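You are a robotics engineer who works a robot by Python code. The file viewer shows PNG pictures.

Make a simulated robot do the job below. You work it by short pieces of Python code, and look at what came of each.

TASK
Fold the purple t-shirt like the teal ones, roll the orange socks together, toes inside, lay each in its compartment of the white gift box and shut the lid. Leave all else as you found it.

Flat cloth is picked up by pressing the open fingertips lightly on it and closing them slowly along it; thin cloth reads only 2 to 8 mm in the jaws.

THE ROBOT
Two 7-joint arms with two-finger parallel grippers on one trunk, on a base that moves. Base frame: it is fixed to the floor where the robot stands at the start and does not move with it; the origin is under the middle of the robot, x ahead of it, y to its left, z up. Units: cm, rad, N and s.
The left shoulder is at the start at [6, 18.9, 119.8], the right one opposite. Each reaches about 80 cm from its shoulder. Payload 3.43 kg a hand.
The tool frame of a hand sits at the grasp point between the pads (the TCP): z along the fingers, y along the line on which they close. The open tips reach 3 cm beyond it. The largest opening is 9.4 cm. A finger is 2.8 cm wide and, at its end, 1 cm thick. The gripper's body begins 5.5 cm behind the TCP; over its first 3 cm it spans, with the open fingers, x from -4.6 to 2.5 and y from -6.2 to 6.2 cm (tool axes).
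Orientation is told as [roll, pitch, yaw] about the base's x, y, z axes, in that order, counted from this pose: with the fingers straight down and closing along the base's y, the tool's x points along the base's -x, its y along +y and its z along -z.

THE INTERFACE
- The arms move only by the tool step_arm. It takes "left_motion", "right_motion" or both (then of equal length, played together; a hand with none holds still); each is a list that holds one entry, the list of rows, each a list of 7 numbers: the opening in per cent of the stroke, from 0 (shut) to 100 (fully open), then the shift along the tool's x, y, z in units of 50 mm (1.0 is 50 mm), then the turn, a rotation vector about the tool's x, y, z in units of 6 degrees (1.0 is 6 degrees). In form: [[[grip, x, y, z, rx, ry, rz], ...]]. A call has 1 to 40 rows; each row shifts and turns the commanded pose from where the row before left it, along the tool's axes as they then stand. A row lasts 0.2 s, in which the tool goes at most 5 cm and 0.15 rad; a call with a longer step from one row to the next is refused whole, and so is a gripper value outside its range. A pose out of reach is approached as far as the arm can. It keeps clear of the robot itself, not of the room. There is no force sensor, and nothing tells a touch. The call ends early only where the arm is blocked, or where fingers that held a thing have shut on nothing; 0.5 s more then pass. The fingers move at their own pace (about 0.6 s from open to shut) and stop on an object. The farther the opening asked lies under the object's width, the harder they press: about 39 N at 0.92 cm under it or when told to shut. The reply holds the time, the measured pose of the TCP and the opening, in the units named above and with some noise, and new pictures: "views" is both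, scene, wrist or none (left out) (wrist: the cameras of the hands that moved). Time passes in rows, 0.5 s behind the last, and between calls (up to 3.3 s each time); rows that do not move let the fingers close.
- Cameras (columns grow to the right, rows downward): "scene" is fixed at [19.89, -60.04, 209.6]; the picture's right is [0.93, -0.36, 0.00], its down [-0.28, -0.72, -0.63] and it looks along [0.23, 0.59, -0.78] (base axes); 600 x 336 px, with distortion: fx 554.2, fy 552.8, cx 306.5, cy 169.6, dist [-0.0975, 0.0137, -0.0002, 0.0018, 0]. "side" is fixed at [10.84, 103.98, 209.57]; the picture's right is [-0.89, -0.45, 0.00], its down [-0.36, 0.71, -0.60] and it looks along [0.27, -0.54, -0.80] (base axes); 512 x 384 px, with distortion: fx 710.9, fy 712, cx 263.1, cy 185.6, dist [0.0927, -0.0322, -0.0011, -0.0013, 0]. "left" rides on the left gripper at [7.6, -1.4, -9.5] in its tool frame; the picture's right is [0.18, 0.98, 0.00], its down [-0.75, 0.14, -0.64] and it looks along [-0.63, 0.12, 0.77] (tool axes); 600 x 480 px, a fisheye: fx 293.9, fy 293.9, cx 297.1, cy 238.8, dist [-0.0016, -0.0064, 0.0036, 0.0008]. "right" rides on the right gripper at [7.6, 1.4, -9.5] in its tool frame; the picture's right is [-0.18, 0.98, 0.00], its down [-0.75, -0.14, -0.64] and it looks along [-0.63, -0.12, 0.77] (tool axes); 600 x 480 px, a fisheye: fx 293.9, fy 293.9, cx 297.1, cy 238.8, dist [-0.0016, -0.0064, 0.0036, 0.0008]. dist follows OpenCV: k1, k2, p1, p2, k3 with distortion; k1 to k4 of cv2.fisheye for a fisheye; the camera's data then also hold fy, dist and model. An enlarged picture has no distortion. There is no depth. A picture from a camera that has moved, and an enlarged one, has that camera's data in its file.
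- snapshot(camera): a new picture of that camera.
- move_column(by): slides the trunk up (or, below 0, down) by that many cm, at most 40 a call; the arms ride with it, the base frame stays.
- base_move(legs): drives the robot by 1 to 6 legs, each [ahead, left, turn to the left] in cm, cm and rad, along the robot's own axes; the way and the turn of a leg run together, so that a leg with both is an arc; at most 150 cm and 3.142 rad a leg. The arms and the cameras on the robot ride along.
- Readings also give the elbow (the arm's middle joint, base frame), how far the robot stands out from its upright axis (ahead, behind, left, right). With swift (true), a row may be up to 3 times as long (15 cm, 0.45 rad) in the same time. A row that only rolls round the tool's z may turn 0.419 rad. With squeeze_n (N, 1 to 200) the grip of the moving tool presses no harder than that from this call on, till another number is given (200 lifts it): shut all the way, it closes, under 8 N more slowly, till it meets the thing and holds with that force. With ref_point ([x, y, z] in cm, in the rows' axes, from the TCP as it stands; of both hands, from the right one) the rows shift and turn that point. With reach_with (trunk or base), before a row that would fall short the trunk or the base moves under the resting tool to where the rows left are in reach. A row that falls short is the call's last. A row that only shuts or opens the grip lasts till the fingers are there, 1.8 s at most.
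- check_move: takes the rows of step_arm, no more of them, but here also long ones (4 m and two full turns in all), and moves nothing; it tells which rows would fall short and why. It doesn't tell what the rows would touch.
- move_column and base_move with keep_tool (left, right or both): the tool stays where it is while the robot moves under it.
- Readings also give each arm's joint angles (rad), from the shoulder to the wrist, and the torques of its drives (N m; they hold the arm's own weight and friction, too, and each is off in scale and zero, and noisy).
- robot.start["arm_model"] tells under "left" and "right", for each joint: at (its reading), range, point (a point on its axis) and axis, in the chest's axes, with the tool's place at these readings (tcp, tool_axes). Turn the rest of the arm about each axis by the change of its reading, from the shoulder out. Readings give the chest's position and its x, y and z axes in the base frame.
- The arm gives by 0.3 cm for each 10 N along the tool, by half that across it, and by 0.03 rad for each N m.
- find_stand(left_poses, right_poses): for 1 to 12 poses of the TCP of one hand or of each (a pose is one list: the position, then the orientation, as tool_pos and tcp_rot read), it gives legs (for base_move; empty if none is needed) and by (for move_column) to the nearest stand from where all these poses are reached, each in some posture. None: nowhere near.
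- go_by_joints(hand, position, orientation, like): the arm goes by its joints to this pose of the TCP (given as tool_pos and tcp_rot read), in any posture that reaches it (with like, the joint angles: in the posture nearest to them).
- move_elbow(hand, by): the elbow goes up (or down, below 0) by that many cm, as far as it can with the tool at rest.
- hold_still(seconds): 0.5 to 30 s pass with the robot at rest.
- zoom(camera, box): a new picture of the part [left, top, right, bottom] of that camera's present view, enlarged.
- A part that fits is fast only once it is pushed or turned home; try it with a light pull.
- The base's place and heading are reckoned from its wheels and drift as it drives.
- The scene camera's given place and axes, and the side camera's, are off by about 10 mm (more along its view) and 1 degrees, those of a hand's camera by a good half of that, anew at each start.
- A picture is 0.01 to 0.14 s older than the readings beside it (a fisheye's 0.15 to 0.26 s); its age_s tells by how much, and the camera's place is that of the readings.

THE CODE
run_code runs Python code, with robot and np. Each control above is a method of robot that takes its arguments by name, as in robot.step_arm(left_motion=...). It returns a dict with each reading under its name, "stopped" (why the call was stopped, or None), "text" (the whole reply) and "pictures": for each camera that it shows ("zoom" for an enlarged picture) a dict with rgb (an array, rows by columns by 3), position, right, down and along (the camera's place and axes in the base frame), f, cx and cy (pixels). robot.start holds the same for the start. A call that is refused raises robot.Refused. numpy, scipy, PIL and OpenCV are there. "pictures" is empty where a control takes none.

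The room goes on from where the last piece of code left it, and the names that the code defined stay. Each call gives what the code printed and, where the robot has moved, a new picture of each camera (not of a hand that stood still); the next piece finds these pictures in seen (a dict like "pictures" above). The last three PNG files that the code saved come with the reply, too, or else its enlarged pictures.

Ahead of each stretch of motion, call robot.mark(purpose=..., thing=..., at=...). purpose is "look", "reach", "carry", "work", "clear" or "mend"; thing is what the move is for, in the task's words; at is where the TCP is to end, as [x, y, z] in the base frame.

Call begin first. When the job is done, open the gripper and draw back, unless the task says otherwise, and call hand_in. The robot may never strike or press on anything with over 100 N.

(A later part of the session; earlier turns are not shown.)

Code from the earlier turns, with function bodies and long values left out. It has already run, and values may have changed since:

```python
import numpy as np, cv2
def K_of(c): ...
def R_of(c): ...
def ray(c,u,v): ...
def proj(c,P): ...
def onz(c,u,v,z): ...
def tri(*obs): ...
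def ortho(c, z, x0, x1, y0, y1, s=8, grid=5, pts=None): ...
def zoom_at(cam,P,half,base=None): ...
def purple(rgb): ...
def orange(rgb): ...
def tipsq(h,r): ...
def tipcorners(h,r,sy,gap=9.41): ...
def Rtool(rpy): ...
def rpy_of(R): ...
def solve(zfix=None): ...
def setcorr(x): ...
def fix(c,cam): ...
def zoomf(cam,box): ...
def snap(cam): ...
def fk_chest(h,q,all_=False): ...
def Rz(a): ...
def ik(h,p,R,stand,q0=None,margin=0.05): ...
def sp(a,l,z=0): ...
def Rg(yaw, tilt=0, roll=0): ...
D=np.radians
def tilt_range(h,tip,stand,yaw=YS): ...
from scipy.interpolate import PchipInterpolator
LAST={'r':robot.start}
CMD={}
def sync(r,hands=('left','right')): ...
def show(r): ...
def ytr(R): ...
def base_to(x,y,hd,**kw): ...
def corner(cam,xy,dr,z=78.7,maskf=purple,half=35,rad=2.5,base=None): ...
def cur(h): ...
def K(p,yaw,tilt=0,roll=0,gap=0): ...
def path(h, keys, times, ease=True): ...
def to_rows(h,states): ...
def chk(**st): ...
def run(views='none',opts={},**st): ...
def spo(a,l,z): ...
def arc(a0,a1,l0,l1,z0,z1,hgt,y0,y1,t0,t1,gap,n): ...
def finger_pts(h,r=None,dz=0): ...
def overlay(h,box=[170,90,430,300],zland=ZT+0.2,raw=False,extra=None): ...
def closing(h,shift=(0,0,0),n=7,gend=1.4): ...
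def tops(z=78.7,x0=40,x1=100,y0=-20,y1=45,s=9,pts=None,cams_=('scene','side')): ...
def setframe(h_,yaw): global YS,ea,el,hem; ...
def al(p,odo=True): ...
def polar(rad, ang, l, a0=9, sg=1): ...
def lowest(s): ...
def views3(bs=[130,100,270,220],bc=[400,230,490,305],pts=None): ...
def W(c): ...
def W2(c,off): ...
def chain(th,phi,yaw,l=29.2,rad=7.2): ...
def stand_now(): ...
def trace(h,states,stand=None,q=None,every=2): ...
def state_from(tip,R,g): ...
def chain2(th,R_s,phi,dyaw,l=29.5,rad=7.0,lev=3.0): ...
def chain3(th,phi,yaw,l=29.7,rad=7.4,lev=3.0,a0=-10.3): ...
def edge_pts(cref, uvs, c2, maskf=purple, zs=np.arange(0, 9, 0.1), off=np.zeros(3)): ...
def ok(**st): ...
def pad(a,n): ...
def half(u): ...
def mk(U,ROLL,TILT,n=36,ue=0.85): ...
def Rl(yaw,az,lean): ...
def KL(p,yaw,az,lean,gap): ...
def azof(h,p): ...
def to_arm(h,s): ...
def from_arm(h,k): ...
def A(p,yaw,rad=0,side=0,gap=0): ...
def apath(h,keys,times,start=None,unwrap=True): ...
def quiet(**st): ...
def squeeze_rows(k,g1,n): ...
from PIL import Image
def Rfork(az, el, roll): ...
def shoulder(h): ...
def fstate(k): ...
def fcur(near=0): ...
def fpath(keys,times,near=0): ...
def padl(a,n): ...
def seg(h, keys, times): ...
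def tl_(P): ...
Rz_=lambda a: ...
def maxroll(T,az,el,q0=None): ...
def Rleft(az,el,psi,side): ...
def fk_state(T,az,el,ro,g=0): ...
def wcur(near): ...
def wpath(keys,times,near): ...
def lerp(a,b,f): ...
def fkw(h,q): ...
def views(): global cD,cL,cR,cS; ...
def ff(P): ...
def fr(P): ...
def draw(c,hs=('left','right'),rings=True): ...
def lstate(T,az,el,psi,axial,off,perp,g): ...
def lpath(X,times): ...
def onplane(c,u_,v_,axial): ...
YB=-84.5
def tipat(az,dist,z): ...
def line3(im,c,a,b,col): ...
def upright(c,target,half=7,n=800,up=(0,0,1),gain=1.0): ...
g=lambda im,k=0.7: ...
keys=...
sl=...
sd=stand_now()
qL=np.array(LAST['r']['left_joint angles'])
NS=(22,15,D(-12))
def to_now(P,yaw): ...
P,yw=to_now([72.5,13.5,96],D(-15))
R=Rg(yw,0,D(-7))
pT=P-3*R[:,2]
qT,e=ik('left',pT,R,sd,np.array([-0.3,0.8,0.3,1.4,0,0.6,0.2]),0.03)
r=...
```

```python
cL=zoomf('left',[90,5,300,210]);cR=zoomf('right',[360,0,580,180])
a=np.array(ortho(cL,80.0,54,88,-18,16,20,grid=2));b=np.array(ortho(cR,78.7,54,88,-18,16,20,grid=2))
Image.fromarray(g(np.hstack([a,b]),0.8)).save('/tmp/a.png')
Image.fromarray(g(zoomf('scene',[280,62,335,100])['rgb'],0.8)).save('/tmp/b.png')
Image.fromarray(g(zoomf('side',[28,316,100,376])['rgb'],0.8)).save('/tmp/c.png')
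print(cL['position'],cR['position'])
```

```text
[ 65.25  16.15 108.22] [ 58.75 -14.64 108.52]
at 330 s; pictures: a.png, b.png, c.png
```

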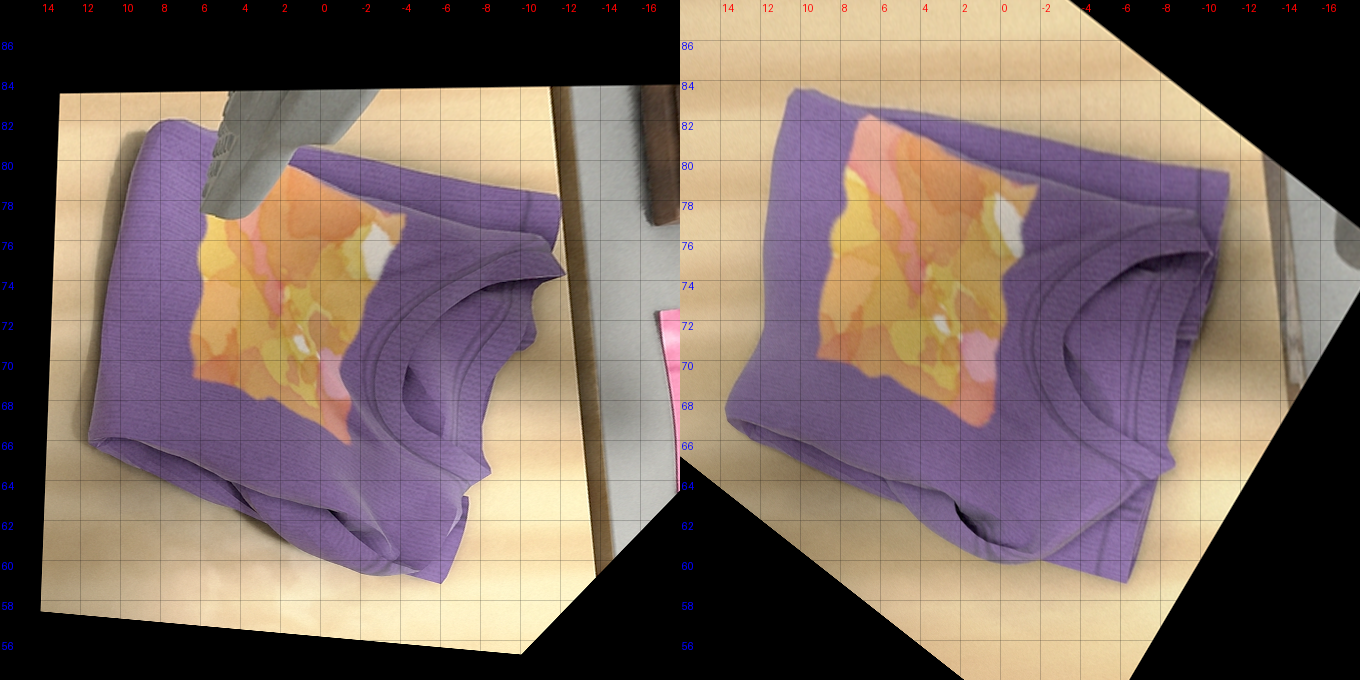

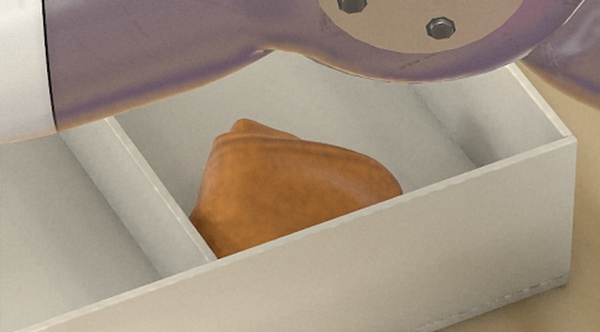

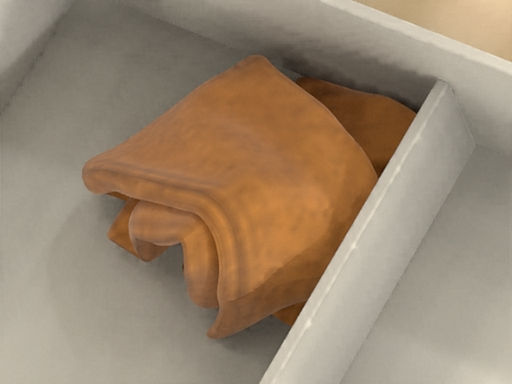

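```python
YS2=-14.5;e=np.array([np.cos(D(YS2+90)),np.sin(D(YS2+90)),0])
HEM=np.array([69.25,-8.85,0]);FOLD=np.array([74.2,10.6,0])
def edge_state(h,inner,lean,gap,yaw=None,tilt=0):
    # inner: pad corner of the inner finger; the fingers lean towards the shirt's middle
    sg=1 if h=='right' else -1;yaw=YS2 if yaw is None else yaw
    R=Rg(D(yaw),D(tilt),D(sg*lean));tip=np.array(inner)-sg*R[:,1]*gap/2
    return K(tip,D(yaw),D(tilt),D(sg*lean),gap)
iR=HEM+4.2*e;iL=FOLD-3.6*e
kR=edge_state('right',iR+[0,0,83.2],5,4.8);kL=edge_state('left',iL+[0,0,83.6],6,4.8)
mR=(cur('right')+kR)/2;mR[2]=90.5;mR[:2]=lerp(cur('right')[:2],kR[:2],0.65)
sr=path('right',[mR,kR],[7,14]);sl=path('left',[kL],[14])
robot.mark(purpose='reach',thing='folded purple t-shirt (both ends)',at=[float(v) for v in kR[:2]]+[81.8])
if ok(left=sl,right=sr): r=run(left=sl,right=sr)
ims=[]
for h,zl in (('left',80.5),('right',79.3)):
    im,c=overlay(h,box=[130,60,470,330],zland=zl);ims.append(im)
    if h=='left': cL=c
    else: cR=c
Image.fromarray(g(np.hstack(ims),0.8)).save('/tmp/a.png')
a=np.array(ortho(cL,79.8,64,84,0,16,30,grid=2,pts=[iL,iL+4.8*e]));b=np.array(ortho(cR,78.9,59,79,-16,0,30,grid=2,pts=[iR,iR-4.8*e]))
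Image.fromarray(g(np.hstack([a,b]),0.8)).save('/tmp/b.png')
```

```text
every row is in reach
t 333.1 stopped None base [21.68, 15.64, -0.205]
  left tip [73.96  9.4  83.33] ytr [-14.61  -0.11  -5.9 ] gap 4.72 err [ 0.07 -0.03 -0.02] q [-0.25  1.08  0.29  1.2   0.19  0.56  0.03] tq [ -0.35 -15.49  -9.31  -4.84   0.04  -0.04   0.07]
  right tip [69.71 -7.05 82.94] ytr [-14.73   0.17   4.98] gap 4.93 err [ 0.    0.05 -0.05] q [-0.1   0.87  0.69  1.02  0.16  0.55  0.02] tq [  0.65 -13.19 -11.81  -2.95   0.44   0.06  -0.06]
at 333 s; pictures: scene, right, left, side, a.png, b.png
```

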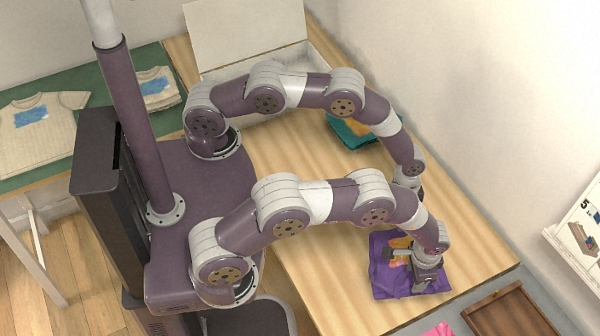

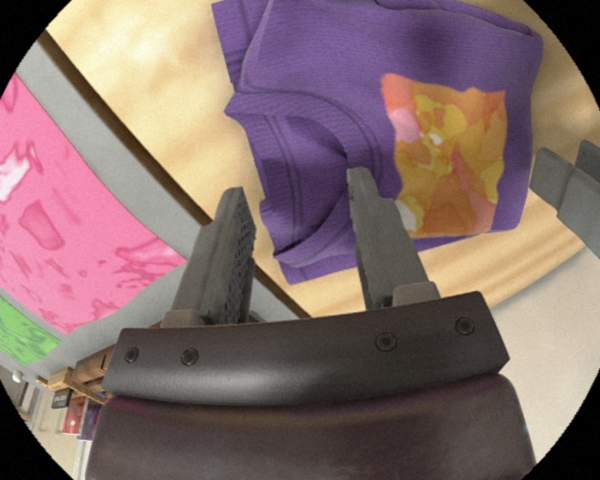

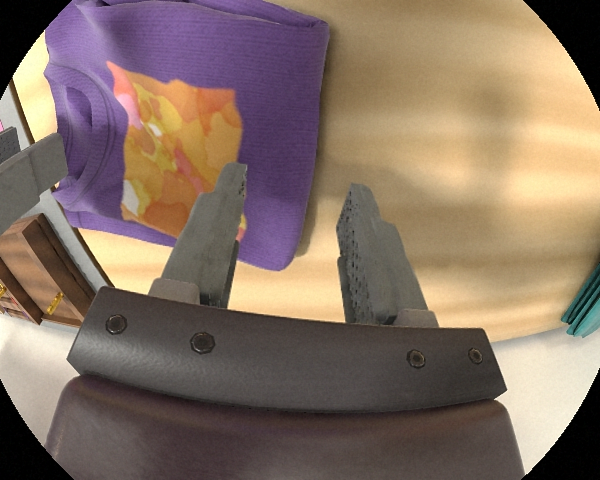

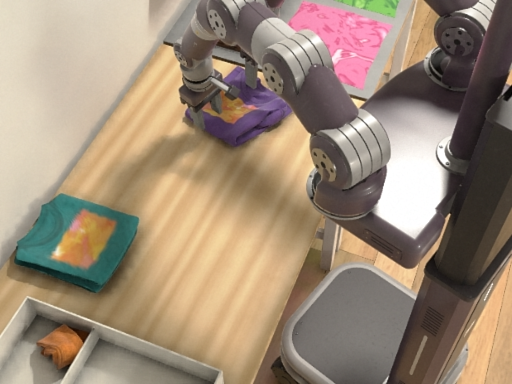

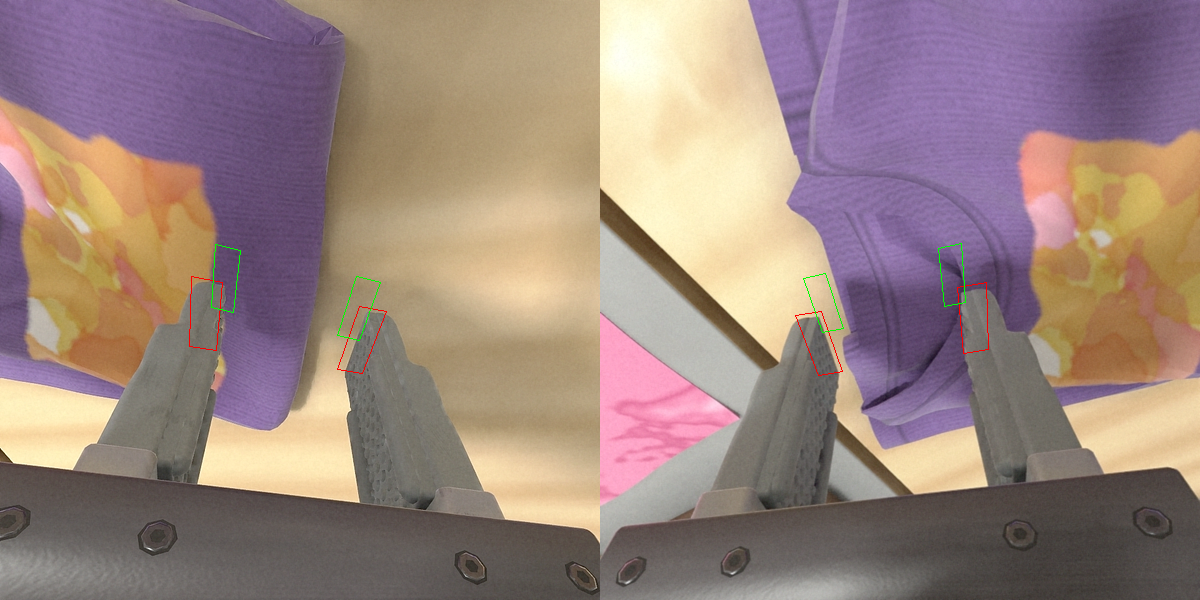

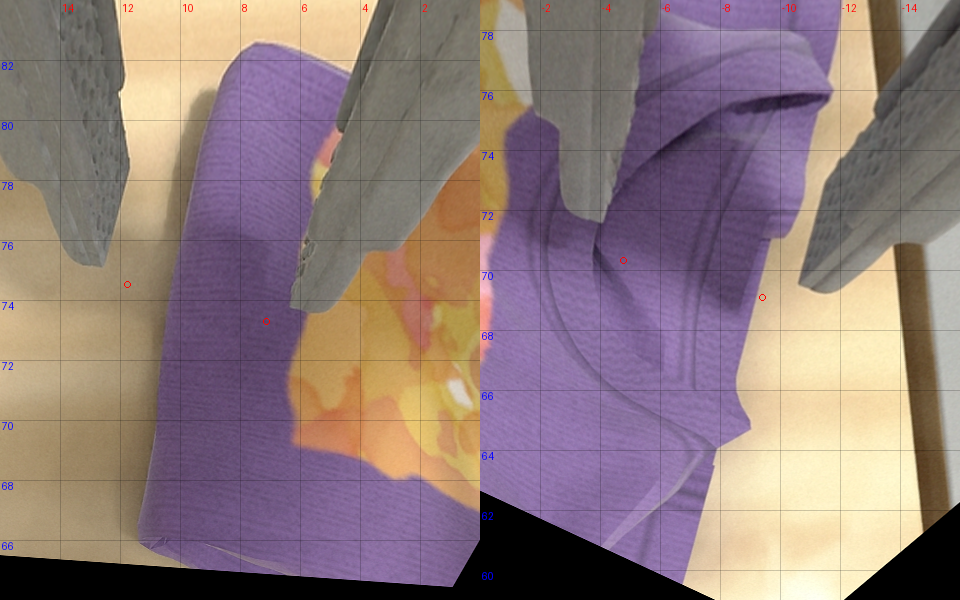

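```python
iL=FOLD-4.0*e;iR=HEM+4.15*e
kR=edge_state('right',iR+[0,0,78.88],5,4.8);kL=edge_state('left',iL+[0,0,78.92],6,4.8)
mR=kR.copy();mR[2]+=0.7;mL=kL.copy();mL[2]+=0.8
r=run(left=path('left',[mL,kL],[6,10]),right=path('right',[mR,kR],[6,10]))
ims=[zoomf(h,[150,80,450,330])['rgb'] for h in ('left','right')]
Image.fromarray(g(np.hstack(ims),0.8)).save('/tmp/a.png')
```

```text
t 335.4 stopped None base [21.68, 15.64, -0.205]
  left tip [73.79  8.98 78.85] ytr [-14.61  -0.    -6.13] gap 4.7 err [-0.   -0.05  0.18] q [-0.25  1.22  0.28  1.1   0.21  0.53  0.02] tq [ -0.73 -14.39  -7.87  -4.59   0.02  -0.05   0.07]
  right tip [69.75 -7.06 78.74] ytr [-14.5    0.17   5.21] gap 4.82 err [0.05 0.08 0.07] q [-0.1   1.01  0.67  0.93  0.18  0.52 -0.  ] tq [  0.1  -11.78  -9.97  -2.5    0.37   0.35  -0.07]
at 335 s; pictures: scene, right, left, side, a.png
```

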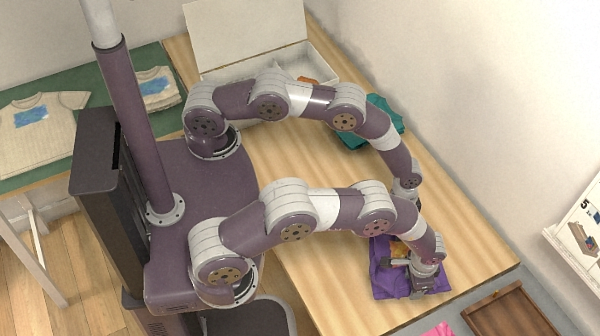

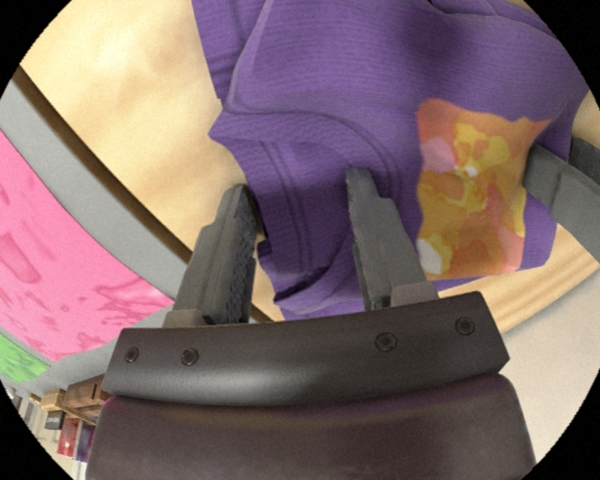

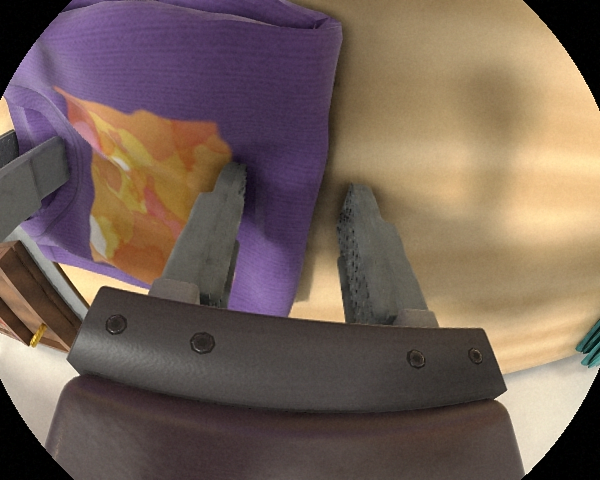

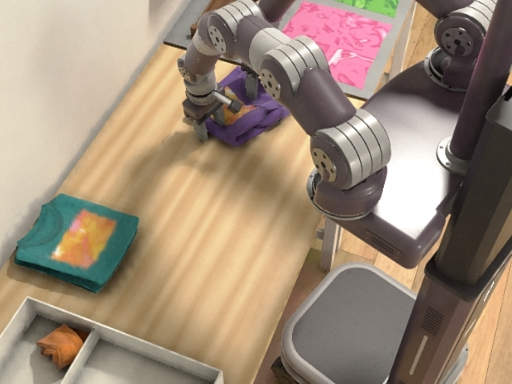

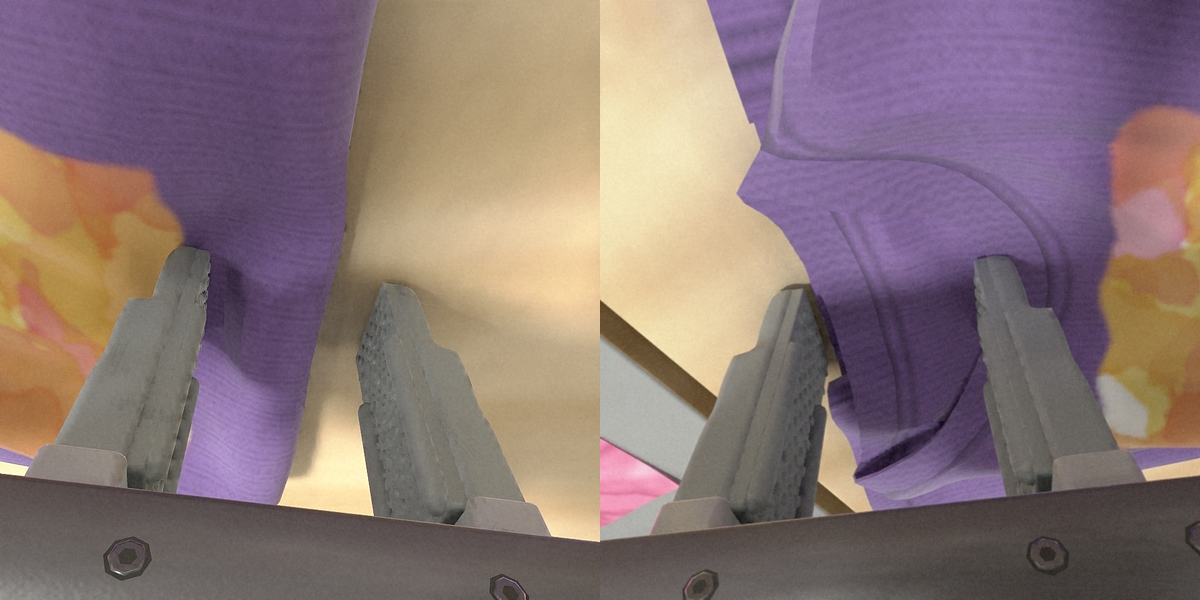

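```python
sl=[];sr=[]
for gg in np.linspace(4.8,1.5,12)[1:]:
    sr.append(edge_state('right',iR+[0,0,78.87],np.degrees(np.arcsin(0.53/(gg+1))),gg))
    sl.append(edge_state('left',iL+[0,0,78.95],np.degrees(np.arcsin(0.58/(gg+1))),gg))
for s_ in (sl,sr):
    k=s_[-1].copy();k[6]=0;s_+=[k,k]
sl=np.array(sl);sr=np.array(sr)
if ok(left=sl,right=sr): r=run(left=sl,right=sr)
ims=[zoomf(h,[150,80,450,330])['rgb'] for h in ('left','right')]
Image.fromarray(g(np.hstack(ims),0.8)).save('/tmp/a.png')
```

```text
every row is in reach
t 343.3 stopped None base [21.68, 15.64, -0.205]
  left tip [73.47  7.35 79.04] ytr [-14.27   0.29 -13.58] gap 0.66 err [ 0.07 -0.07  0.27] q [-0.23  1.2   0.32  1.08  0.47  0.53 -0.23] tq [ -0.68 -12.89  -6.94  -3.75  -0.12   0.09   0.11]
  right tip [70.09 -5.53 78.77] ytr [-14.5    0.29  12.2 ] gap 0.7 err [-0.03  0.02  0.06] q [-0.07  1.    0.71  0.9   0.42  0.54 -0.24] tq [  0.07 -11.98 -10.22  -2.61   0.43   0.25  -0.02]
at 343 s; pictures: scene, right, left, side, a.png
```

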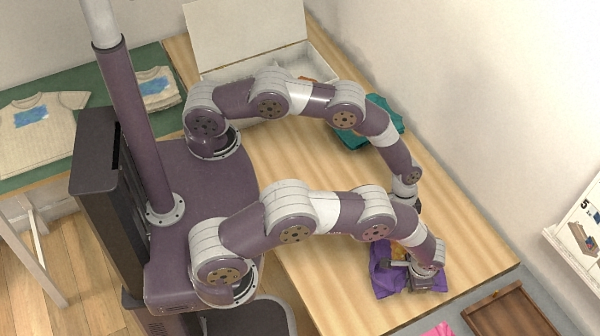

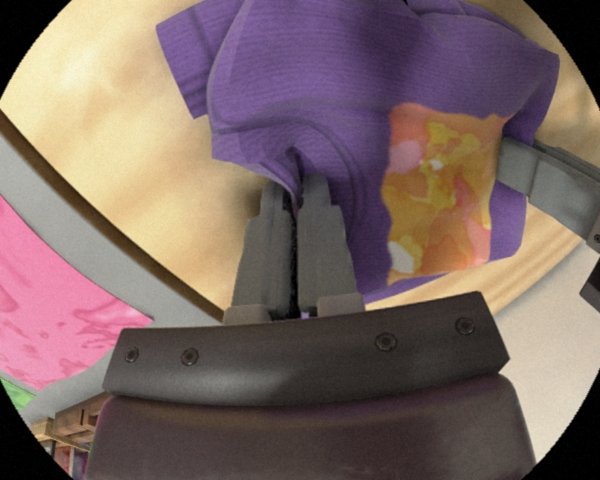

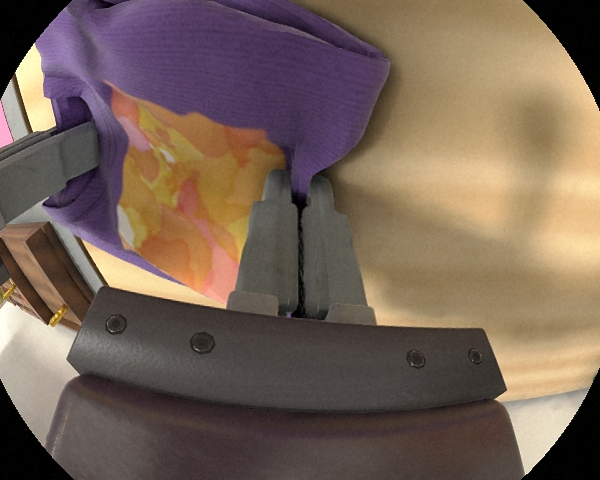

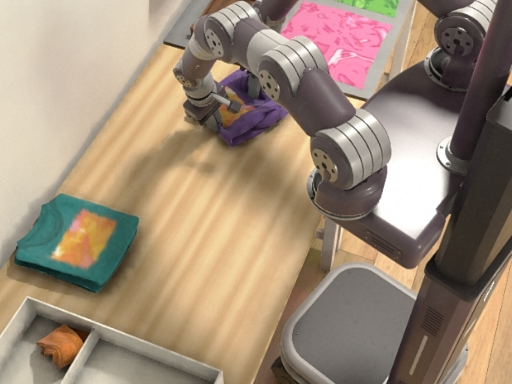

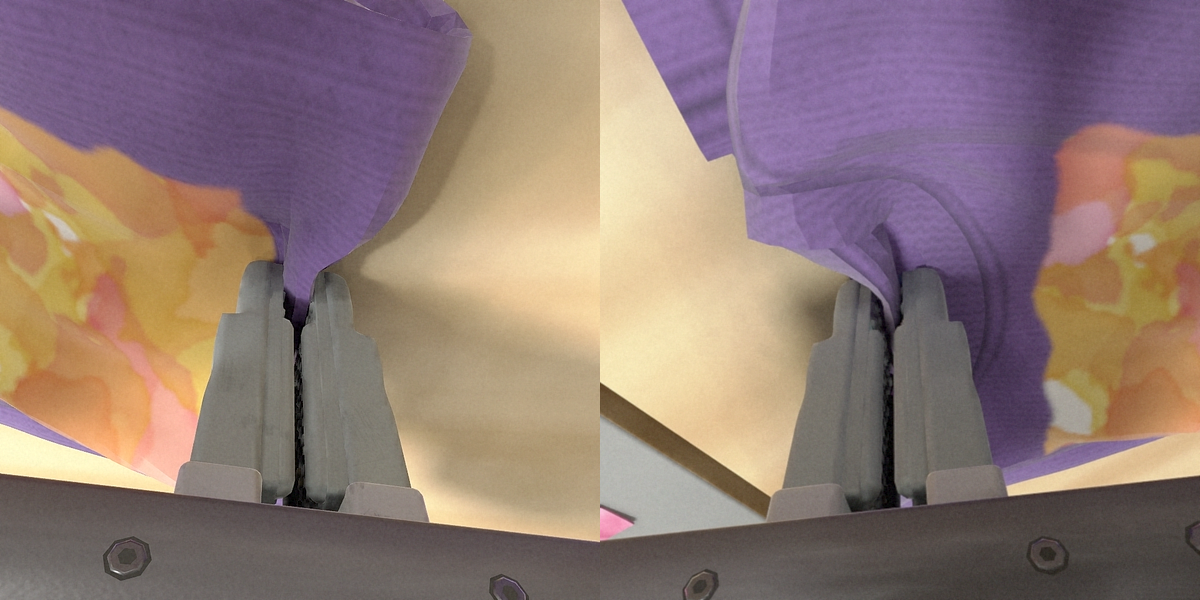

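```python
def ups(h,dz,din,lean):
    s=cur(h);sg=1 if h=='right' else -1
    k=s.copy();k[:3]+=sg*din*e+[0,0,dz];k[5]=D(sg*lean);return k
sl=path('left',[ups('left',2,0.5,17),ups('left',7,1.1,22)],[5,11]);sr=path('right',[ups('right',2,0.5,16),ups('right',7,1.1,22)],[5,11])
robot.mark(purpose='carry',thing='folded purple t-shirt to the large compartment',at=[52,75,82])
if ok(left=sl,right=sr): r=run(left=sl,right=sr)
Image.fromarray(g(zoomf('scene',[350,205,465,305])['rgb'],0.8)).save('/tmp/a.png')
Image.fromarray(g(zoomf('side',[170,40,310,160])['rgb'],0.8)).save('/tmp/b.png')
```

```text
every row is in reach
t 346.0 stopped None base [21.68, 15.64, -0.205]
  left tip [73.12  6.39 85.79] ytr [-14.61  -0.29 -22.  ] gap 0.62 err [0.03 0.01 0.01] q [-0.18  1.01  0.38  1.18  0.67  0.64 -0.43] tq [ -0.59 -15.1   -9.79  -5.53   0.18   0.3    0.11]
  right tip [70.44 -4.45 85.71] ytr [-14.38   0.23  22.  ] gap 0.69 err [ 0.05  0.02 -0.  ] q [-0.01  0.79  0.78  0.98  0.65  0.67 -0.47] tq [  0.55 -12.85 -11.9   -2.85   0.67   0.39  -0.06]
at 346 s; pictures: scene, right, left, side, a.png, b.png
```

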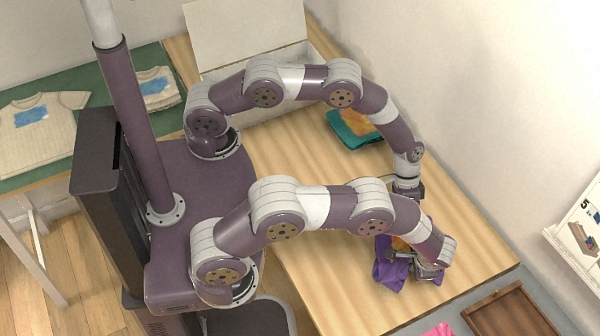

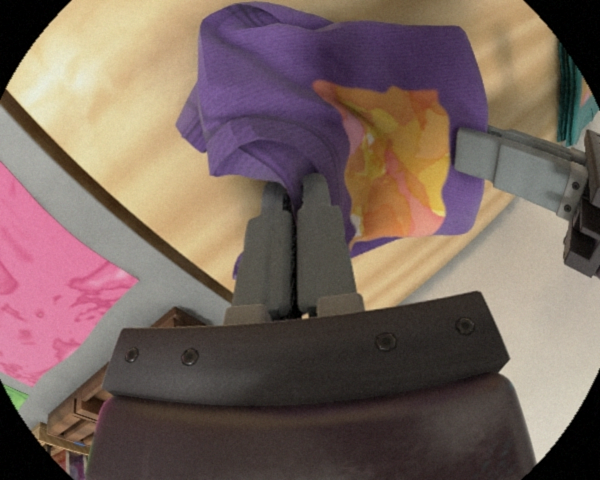

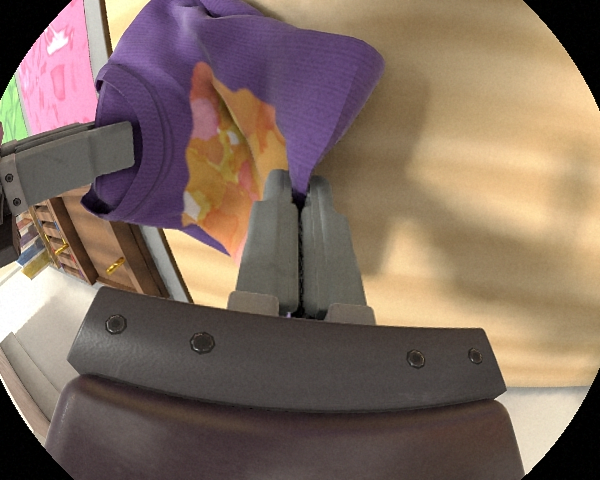

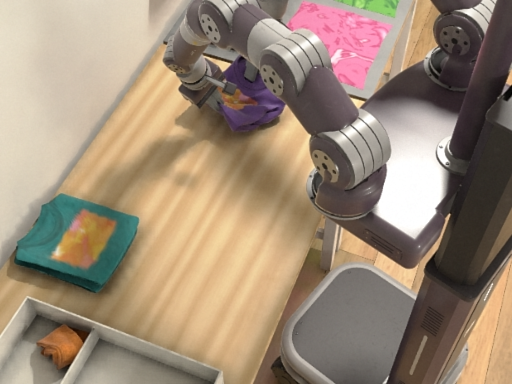

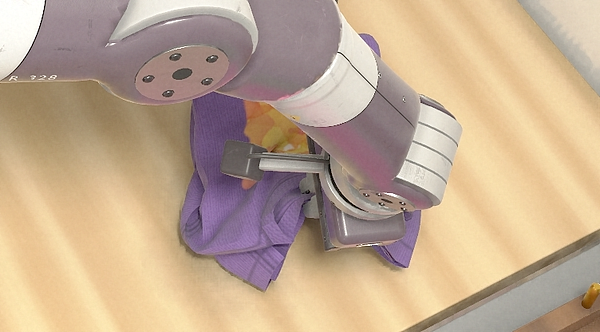

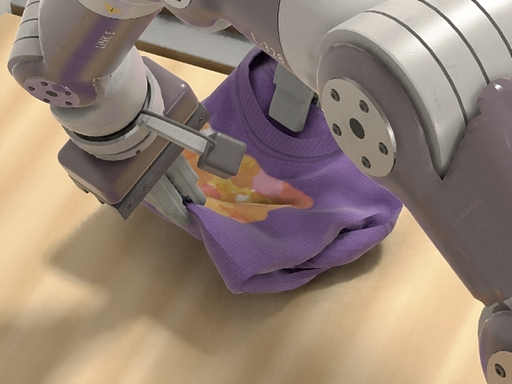

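```python
sl=path('left',[ups('left',7,1.1,30)],[10]);sr=path('right',[ups('right',7,1.1,16)],[10])
if ok(left=sl,right=sr): r=run(left=sl,right=sr)
Image.fromarray(g(zoomf('scene',[350,185,475,305])['rgb'],0.8)).save('/tmp/a.png')
Image.fromarray(g(zoomf('side',[170,30,310,150])['rgb'],0.8)).save('/tmp/b.png')
eb=np.array([np.cos(D(5.5)),np.sin(D(5.5)),0]);CB=np.array([52.6,75.3,0])
for st_ in [(22,42,45),(26,40,50),(24,42,55),(20,40,45)]:
  for cz in (120.5,128):
    S=(st_[0],st_[1],D(st_[2]),cz);out=[]
    for z,sep,lr,ll in [(98,9,16,30),(88,9,16,26),(79.5,13,12,13),(79.4,17,5,6)]:
        res=[]
        for h,sg,ln in (('right',1,lr),('left',-1,ll)):
            R=Rg(D(95.5),0,D(sg*ln));tip=CB+sg*sep/2*eb+[0,0,z]
            q,er=ik(h,tip-3*R[:,2],R,S,None,0.02);res+=[round(q[5],2),round(er,1)]
        out.append(res)
    print(st_,cz,out)
```

```text
every row is in reach
t 349.2 stopped None base [21.68, 15.64, -0.205]
  left tip [72.83  5.29 92.73] ytr [-14.5    0.11 -30.08] gap 0.61 err [-0.01 -0.01 -0.04] q [-0.14  0.85  0.4   1.26  0.81  0.76 -0.55] tq [ -0.41 -15.5   -9.66  -5.39   0.37   0.35   0.09]
  right tip [70.69 -3.34 92.67] ytr [-14.5   -0.23  16.33] gap 0.69 err [ 0.04  0.05 -0.04] q [-0.09  0.62  0.71  1.11  0.44  0.71 -0.2 ] tq [  0.33 -12.2  -13.36  -3.57   0.65   0.39   0.01]
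(22, 42, 45) 120.5 [[np.float64(0.94), 0.6, np.float64(-0.39), 0.0], [np.float64(0.86), 0.0, np.float64(-0.46), 0.0], [np.float64(0.76), 0.0, np.float64(-0.26), 0.0], [np.float64(0.66), 0.0, np.float64(-0.12), 0.0]]
(22, 42, 45) 128 [[np.float64(0.89), 0.0, np.float64(-0.53), 0.0], [np.float64(0.8), 0.0, np.float64(-0.55), 0.0], [np.float64(0.77), 0.0, np.float64(-0.3), 0.0], [np.float64(0.66), 0.0, np.float64(-0.16), 0.0]]
(26, 40, 50) 120.5 [[np.float64(0.94), 0.0, np.float64(-0.42), 0.0], [np.float64(0.79), 0.0, np.float64(-0.48), 0.0], [np.float64(0.68), 0.0, np.float64(-0.28), 0.0], [np.float64(0.58), 0.0, np.float64(-0.14), 0.0]]
(26, 40, 50) 128 [[np.float64(0.82), 0.0, np.float64(-0.55), 0.0], [np.float64(0.72), 0.0, np.float64(-0.57), 0.0], [np.float64(0.67), 0.0, np.float64(-0.32), 0.0], [np.float64(0.57), 0.0, np.float64(-0.18), 0.0]]
(24, 42, 55) 120.5 [[np.float64(0.88), 0.0, np.float64(-0.36), 0.0], [np.float64(0.72), 0.0, np.float64(-0.42), 0.0], [np.float64(0.59), 0.0, np.float64(-0.22), 0.0], [np.float64(0.49), 0.0, np.float64(0.11), 0.0]]
(24, 42, 55) 128 [[np.float64(0.75), 0.0, np.float64(-0.5), 0.0], [np.float64(0.64), 0.0, np.float64(-0.51), 0.0], [np.float64(0.57), 0.0, np.float64(-0.25), 0.0], [np.float64(0.46), 0.0, np.float64(-0.12), 0.0]]
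(20, 40, 45) 120.5 [[np.float64(0.94), 1.6, np.float64(0.28), 0.0], [np.float64(0.94), 0.1, np.float64(-0.4), 0.0], [np.float64(0.89), 0.0, np.float64(-0.19), 0.0], [np.float64(0.78), 0.0, np.float64(0.12), 0.0]]
(20, 40, 45) 128 [[np.float64(0.94), 0.4, np.float64(-0.47), 0.0], [np.float64(0.92), 0.0, np.float64(-0.48), 0.0], [np.float64(0.94), 0.1, np.float64(-0.23), 0.0], [np.float64(0.83), 0.0, np.float64(-0.1), 0.0]]
at 349 s; pictures: scene, right, left, side, a.png, b.png
```

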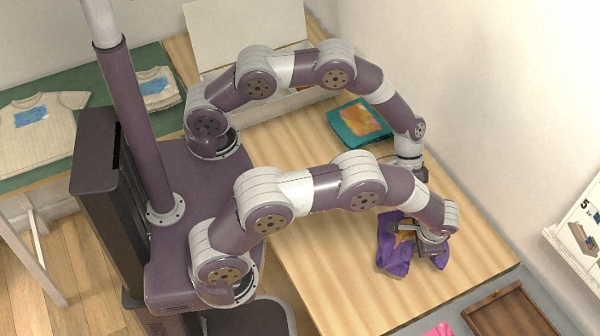

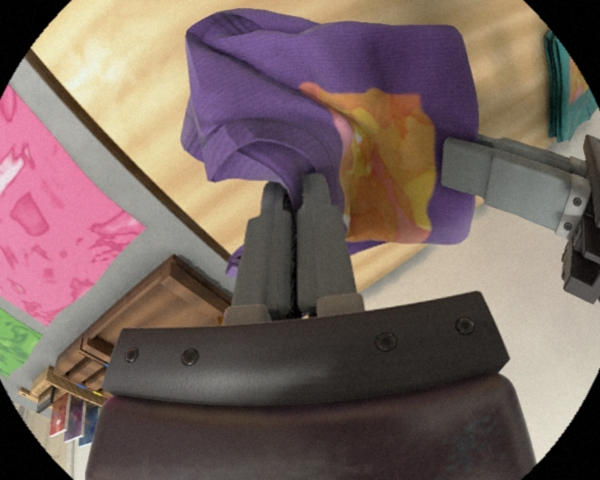

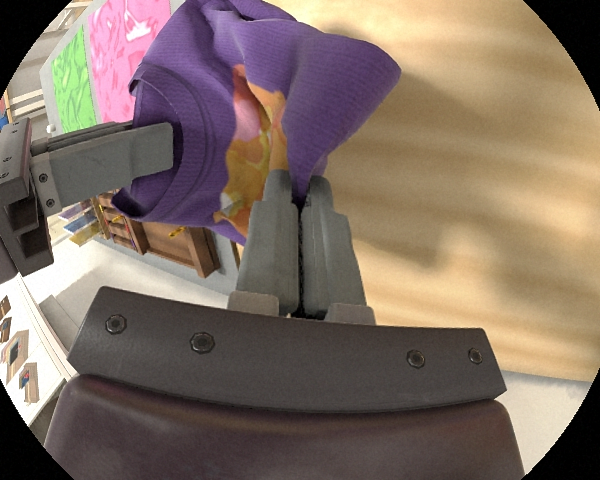

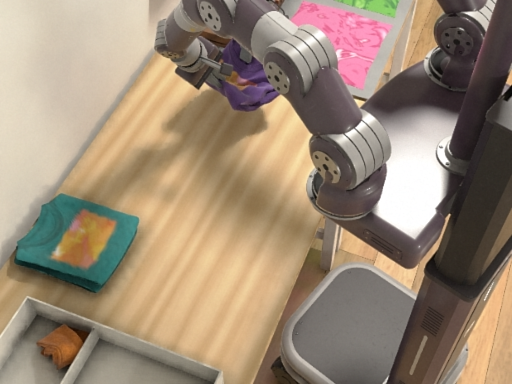

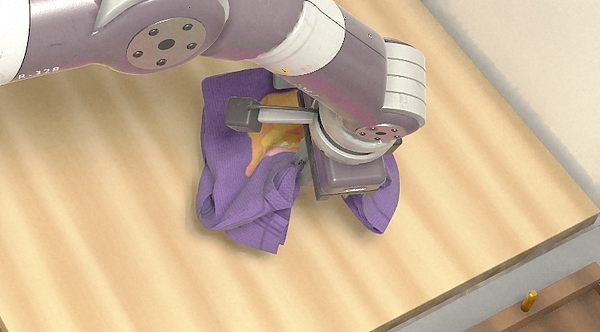

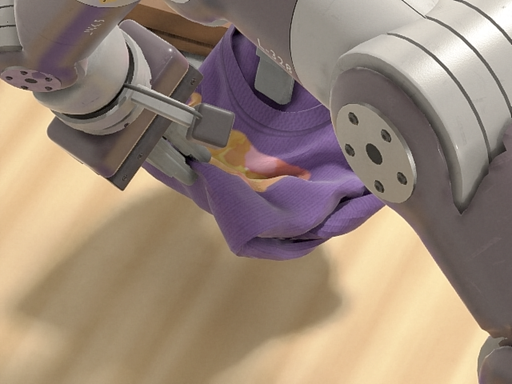

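```python
sd=stand_now()
def pair(M,yaw,sep,lr,ll,gap=0,dzl=0):
    el=np.array([np.cos(D(yaw+90)),np.sin(D(yaw+90)),0])
    return K(np.array(M)+sep/2*el+[0,0,dzl],D(yaw),0,D(-ll),gap),K(np.array(M)-sep/2*el,D(yaw),0,D(lr),gap)
def pcur():
    l,r_=cur('left'),cur('right');return np.r_[(l[:3]+r_[:3])/2,np.degrees(l[3]),np.linalg.norm(l[:2]-r_[:2]),np.degrees(r_[5]),-np.degrees(l[5])]
def ppath(keys,times,start=None):
    X=np.array([pcur() if start is None else start]+list(keys),float);T=np.array([0]+list(times),float)
    X=np.vstack([X[0],X,X[-1]]);T=np.r_[-1,T,T[-1]+1]
    P=[pair(k[:3],*k[3:]) for k in PchipInterpolator(T,X)(np.arange(1,times[-1]+1))]
    return np.array([p[0] for p in P]),np.array([p[1] for p in P])
print(pcur())
for NS in [(24,41.5,D(55)),(22,41,D(55)),(25,40,D(52))]:
    def loc(M,yaw):
        P,yw=to_now(M,D(yaw));return np.r_[P,np.degrees(yw)]
    ks=[np.r_[loc([52.6,75.3,97.5],95.5),9.6,16,24],np.r_[loc([52.6,75.3,87],95.5),10.5,16,20],np.r_[loc([52.6,75.3,79.6],95.5),13,12,13],np.r_[loc([52.6,75.3,79.4],95.5),17,5,6]]
    sl,sr=ppath(ks,[14,22,30,38])
    print(NS,quiet(left=sl,right=sr))
    trace('left',sl,every=6);trace('right',sr,every=6)
```

```text
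[ 71.74   0.95  92.74 -14.5    8.98  16.    30.  ]
(24, 41.5, np.float64(0.9599310885968813)) every row is in reach
1 [-0.14  0.85  0.4   1.26  0.81  0.76 -0.54] 0.0
7 [-0.21  0.49  0.61  1.6   1.18  0.45 -0.54] 0.0
13 [-0.38  0.19  0.77  1.8   1.54  0.2  -0.42] 0.0
19 [-0.4   0.23  1.    1.57  1.64  0.17 -0.51] 0.0
25 [-0.41  0.43  1.17  1.28  1.71  0.14 -0.57] 0.0
31 [-0.43  0.67  0.97  1.32  1.66  0.09 -0.52] 0.0
37 [-0.43  0.86  0.59  1.59  1.58  0.05 -0.43] 0.0
1 [-0.09  0.62  0.71  1.11  0.43  0.71 -0.2 ] 0.0
7 [-0.1   0.58  0.69  1.11  0.36  0.85 -0.48] 0.0
13 [-0.14  0.56  0.64  1.16  0.29  0.96 -0.74] 0.0
19 [-0.14  0.69  0.66  1.11  0.31  0.86 -0.79] 0.0
25 [-0.13  0.91  0.66  0.98  0.32  0.76 -0.83] 0.0
31 [-0.14  1.02  0.66  0.92  0.26  0.68 -0.78] 0.0
37 [-0.15  1.    0.67  0.94  0.14  0.59 -0.67] 0.0
(22, 41, np.float64(0.9599310885968813)) every row is in reach
1 [-0.14  0.85  0.4   1.26  0.81  0.76 -0.53] 0.0
7 [-0.23  0.52  0.58  1.57  1.15  0.45 -0.49] 0.0
13 [-0.4   0.28  0.67  1.79  1.45  0.19 -0.31] 0.0
19 [-0.42  0.34  0.89  1.57  1.55  0.16 -0.4 ] 0.0
25 [-0.43  0.54  1.03  1.3   1.61  0.13 -0.45] 0.0
31 [-0.44  0.78  0.78  1.38  1.54  0.09 -0.38] 0.0
37 [-0.45  1.05  0.26  1.73  1.4   0.05 -0.24] 0.0
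1 [-0.09  0.63  0.71  1.11  0.43  0.71 -0.2 ] 0.0
7 [-0.08  0.61  0.67  1.09  0.36  0.87 -0.49] 0.0
13 [-0.11  0.69  0.41  1.25  0.28  0.96 -0.77] 0.0
19 [-0.1   0.83  0.42  1.21  0.3   0.87 -0.82] 0.0
25 [-0.1   1.04  0.43  1.08  0.31  0.77 -0.85] 0.0
31 [-0.11  1.14  0.43  1.02  0.26  0.68 -0.81] 0.0
37 [-0.12  1.12  0.44  1.04  0.13  0.59 -0.7 ] 0.0
(25, 40, np.float64(0.9075712110370514)) every row is in reach
1 [-0.14  0.85  0.4   1.26  0.81  0.76 -0.54] 0.0
7 [-0.16  0.47  0.62  1.61  1.18  0.46 -0.57] 0.0
13 [-0.27  0.15  0.8   1.82  1.55  0.22 -0.48] 0.0
19 [-0.29  0.19  1.05  1.59  1.66  0.19 -0.58] 0.0
25 [-0.31  0.39  1.22  1.29  1.73  0.15 -0.65] 0.0
31 [-0.32  0.61  1.06  1.3   1.69  0.1  -0.6 ] 0.0
37 [-0.33  0.78  0.72  1.54  1.62  0.05 -0.53] 0.0
1 [-0.09  0.63  0.71  1.11  0.43  0.71 -0.2 ] 0.0
7 [-0.14  0.62  0.67  1.08  0.36  0.87 -0.46] 0.0
13 [-0.23  0.72  0.39  1.24  0.29  0.96 -0.71] 0.0
19 [-0.22  0.85  0.4   1.2   0.31  0.87 -0.76] 0.0
25 [-0.22  1.06  0.41  1.07  0.33  0.77 -0.79] 0.0
31 [-0.23  1.16  0.4   1.01  0.27  0.69 -0.75] 0.0
37 [-0.24  1.14  0.41  1.03  0.14  0.61 -0.63] 0.0
at 349 s; pictures: scene, side
```

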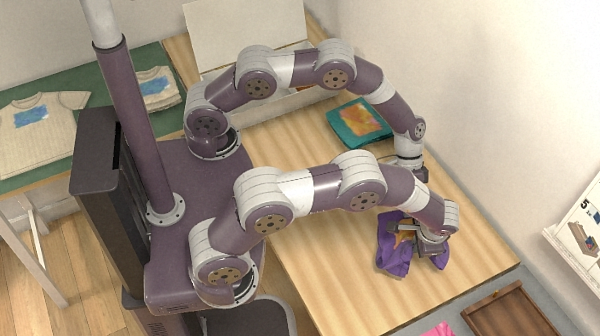

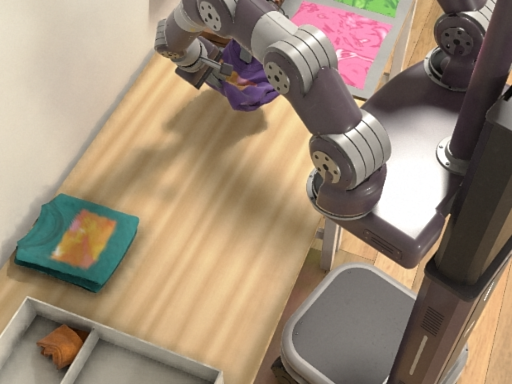

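```python
cS=zoomf('scene',[350,185,475,305]);cD=zoomf('side',[170,30,310,150]);cR=snap('right');cL=snap('left')
# space carving of the purple silhouette from the scene, side and wrist cameras
def pm(c):
    im=c['rgb'].astype(int);r_,g_,b_=im[...,0],im[...,1],im[...,2]
    return (r_>b_+18)&(g_>b_+8)&(r_>110)&((r_-g_)<60)   # wood
gx,gy,gz=np.meshgrid(np.arange(56,88,0.5),np.arange(-14,16,0.5),np.arange(79,93,0.5),indexing='ij');P=np.stack([gx.ravel(),gy.ravel(),gz.ravel()],1)
keep=np.ones(len(P),bool)
for c in (cS,cD,cR,cL):
    uv=np.round(proj(c,P)).astype(int);H_,W_=c['rgb'].shape[:2];ins=(uv[:,0]>=0)&(uv[:,0]<W_)&(uv[:,1]>=0)&(uv[:,1]<H_)
    m=pm(c);w_=np.zeros(len(P),bool);w_[ins]=m[uv[ins,1],uv[ins,0]];keep&=~w_
Q=P[keep]
for z in np.arange(79,90,1):
    q=Q[np.abs(Q[:,2]-z)<0.1];print(z,len(q),q.min(0)[:2] if len(q) else '',q.max(0)[:2] if len(q) else '')
Image.fromarray(cS['rgb']).save('/tmp/a.png');Image.fromarray(cR['rgb']).save('/tmp/b.png')
print(tri((cS,277,252),(cR,183,130)),tri((cS,382,233),(cR,228,268)),tri((cS,203,80),(cR,462,28)),tri((cD,238,255),(cR,462,28)))
```

```text
79 125 [ 57. -14.] [87.5  1. ]
80 178 [ 57. -14.] [87.5  2. ]
81 252 [ 57.5 -14. ] [87.5  3. ]
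82 316 [ 57.5 -14. ] [86.  3.]
83 387 [ 56. -14.] [83.5  4. ]
84 452 [ 56. -14.] [87.5 15.5]
85 489 [ 56. -14.] [87.5 15.5]
86 519 [ 56. -14.] [87.5 15.5]
87 523 [ 56. -14.] [87.5 15.5]
88 518 [ 56. -14.] [86.5 15.5]
89 558 [ 56. -14.] [86.5 15.5]
(array([65.85, -7.2 , 87.4 ]), [0.25850676195874994, 0.2585067619587727]) (array([74.91, -9.93, 89.33]), [0.076682021350024, 0.07668202135003704]) (array([66.  ,  8.83, 92.92]), [0.11045609644308321, 0.1104560964430911]) (array([66.53, 10.78, 90.94]), [0.11319215859010992, 0.11319215859011368])
at 349 s; pictures: a.png, b.png
```

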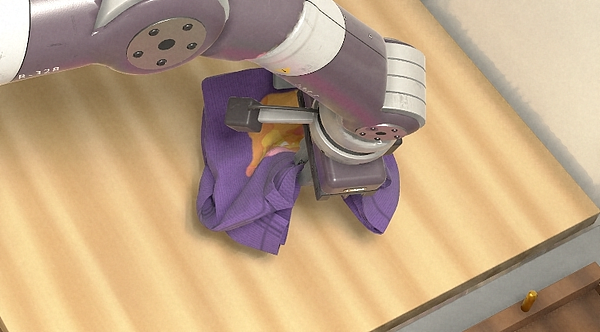

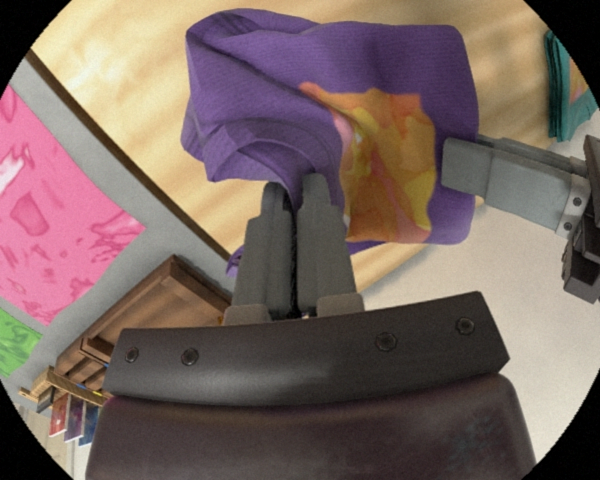

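```python
NS=(23.5,41.5,D(55));sd=stand_now()
k=np.r_[loc([52.4,75.0,97.8],95.5),9.4,13,28]
sl,sr=ppath([k],[16])
if ok(left=sl,right=sr):
    r=run(left=sl,right=sr)
    if not r['stopped']: r=base_to(*NS)
```

```text
every row is in reach
t 353.0 stopped None base [21.68, 15.64, -0.205]
  left tip [61.79  6.12 97.76] ytr [ 28.71  -0.   -28.02] gap 0.61 err [ 0.04  0.03 -0.04] q [-0.39  0.06  0.95  1.72  1.73  0.22 -0.59] tq [-0.5  -8.3  -9.14 -4.81  0.01  0.43  0.21]
  right tip [66.36 -2.1  97.7 ] ytr [28.82  0.17 13.01] gap 0.66 err [ 0.06  0.03 -0.1 ] q [-0.15  0.5   0.67  1.19  0.25  0.91 -0.72] tq [  0.33 -11.86 -13.03  -3.37   0.48   0.45  -0.02]
t 356.6 stopped None base [23.48, 40.23, 0.934]
  left tip [48.71 73.22 97.76] ytr [ 93.68  -0.   -27.9 ] gap 0.61 err [0. 0. 0.] q [-0.39  0.06  0.95  1.72  1.73  0.22 -0.59] tq [-0.48 -8.31 -8.94 -5.01  0.09  0.35  0.17]
  right tip [58.06 73.92 97.75] ytr [93.91 -0.   13.12] gap 0.45 err [0. 0. 0.] q [-0.15  0.51  0.67  1.19  0.25  0.91 -0.72] tq [  0.34 -11.32 -13.13  -3.63   0.53   0.35  -0.11]
at 357 s; pictures: scene, right, left, side
```

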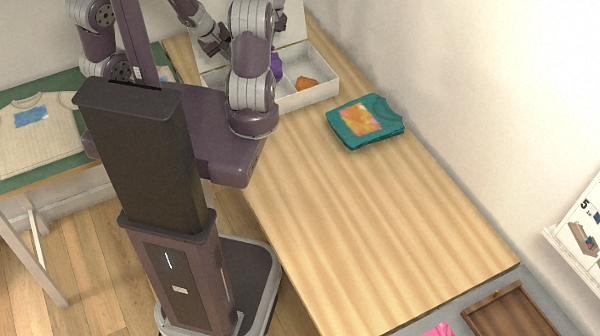

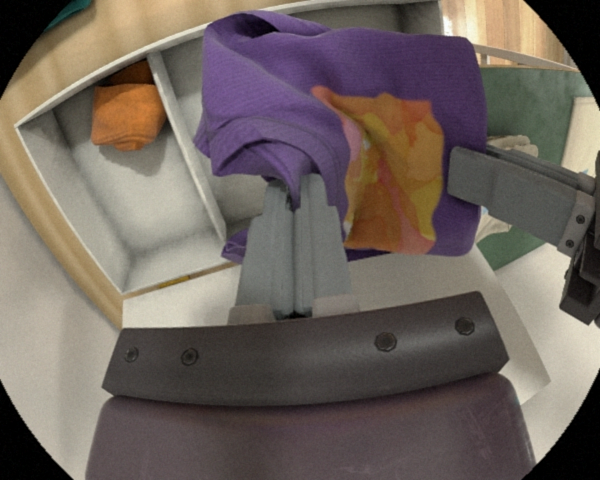

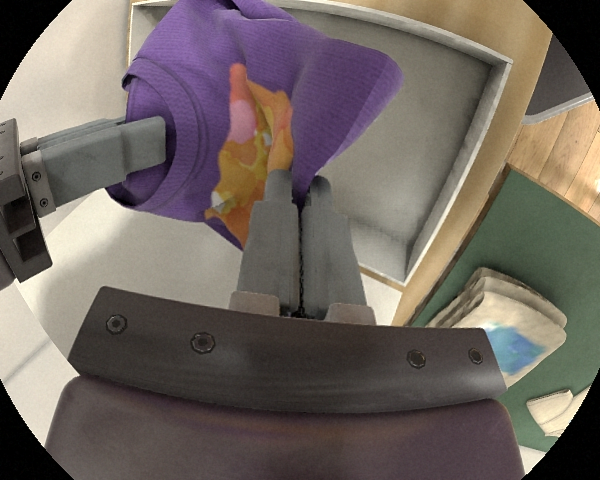

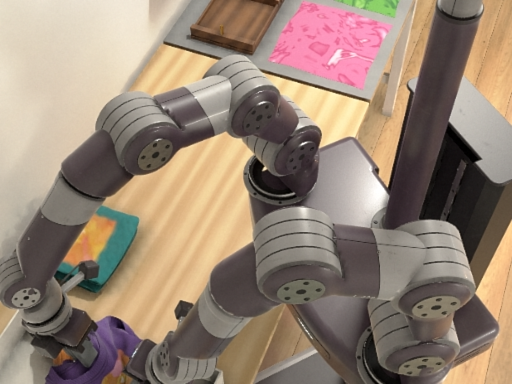

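```python
cL=fix(seen['left'],'left');cR=fix(seen['right'],'right')
a=np.array(ortho(cL,86,34,84,58,92,14,grid=2));b=np.array(ortho(cR,86,34,84,58,92,14,grid=2))
Image.fromarray(g(np.hstack([a,b]),0.9)).save('/tmp/a.png')
for z in (86,):
    print('L',[np.round(onz(cL,*uv,z)[:2],2).tolist() for uv in [(512,62),(405,287),(330,5)]])
    print('R',[np.round(onz(cR,*uv,z)[:2],2).tolist() for uv in [(17,126),(122,297),(153,55),(224,238),(438,0)]])
print('div',[np.round(onz(cR,*uv,84.8)[:2],2).tolist() for uv in [(153,55),(224,238)]])
Image.fromarray(g(zoomf('right',[180,90,380,280])['rgb'],0.7)).save('/tmp/b.png')
Image.fromarray(g(zoomf('side',[20,290,180,384])['rgb'],0.8)).save('/tmp/c.png')
```

```text
L [[40.6, 61.94], [38.84, 84.38], [54.67, 63.21]]
R [[80.47, 65.86], [79.11, 88.66], [65.66, 65.3], [64.26, 83.88], [40.58, 62.67]]
div [[65.94, 65.24], [64.47, 84.74]]
at 357 s; pictures: a.png, b.png, c.png
```

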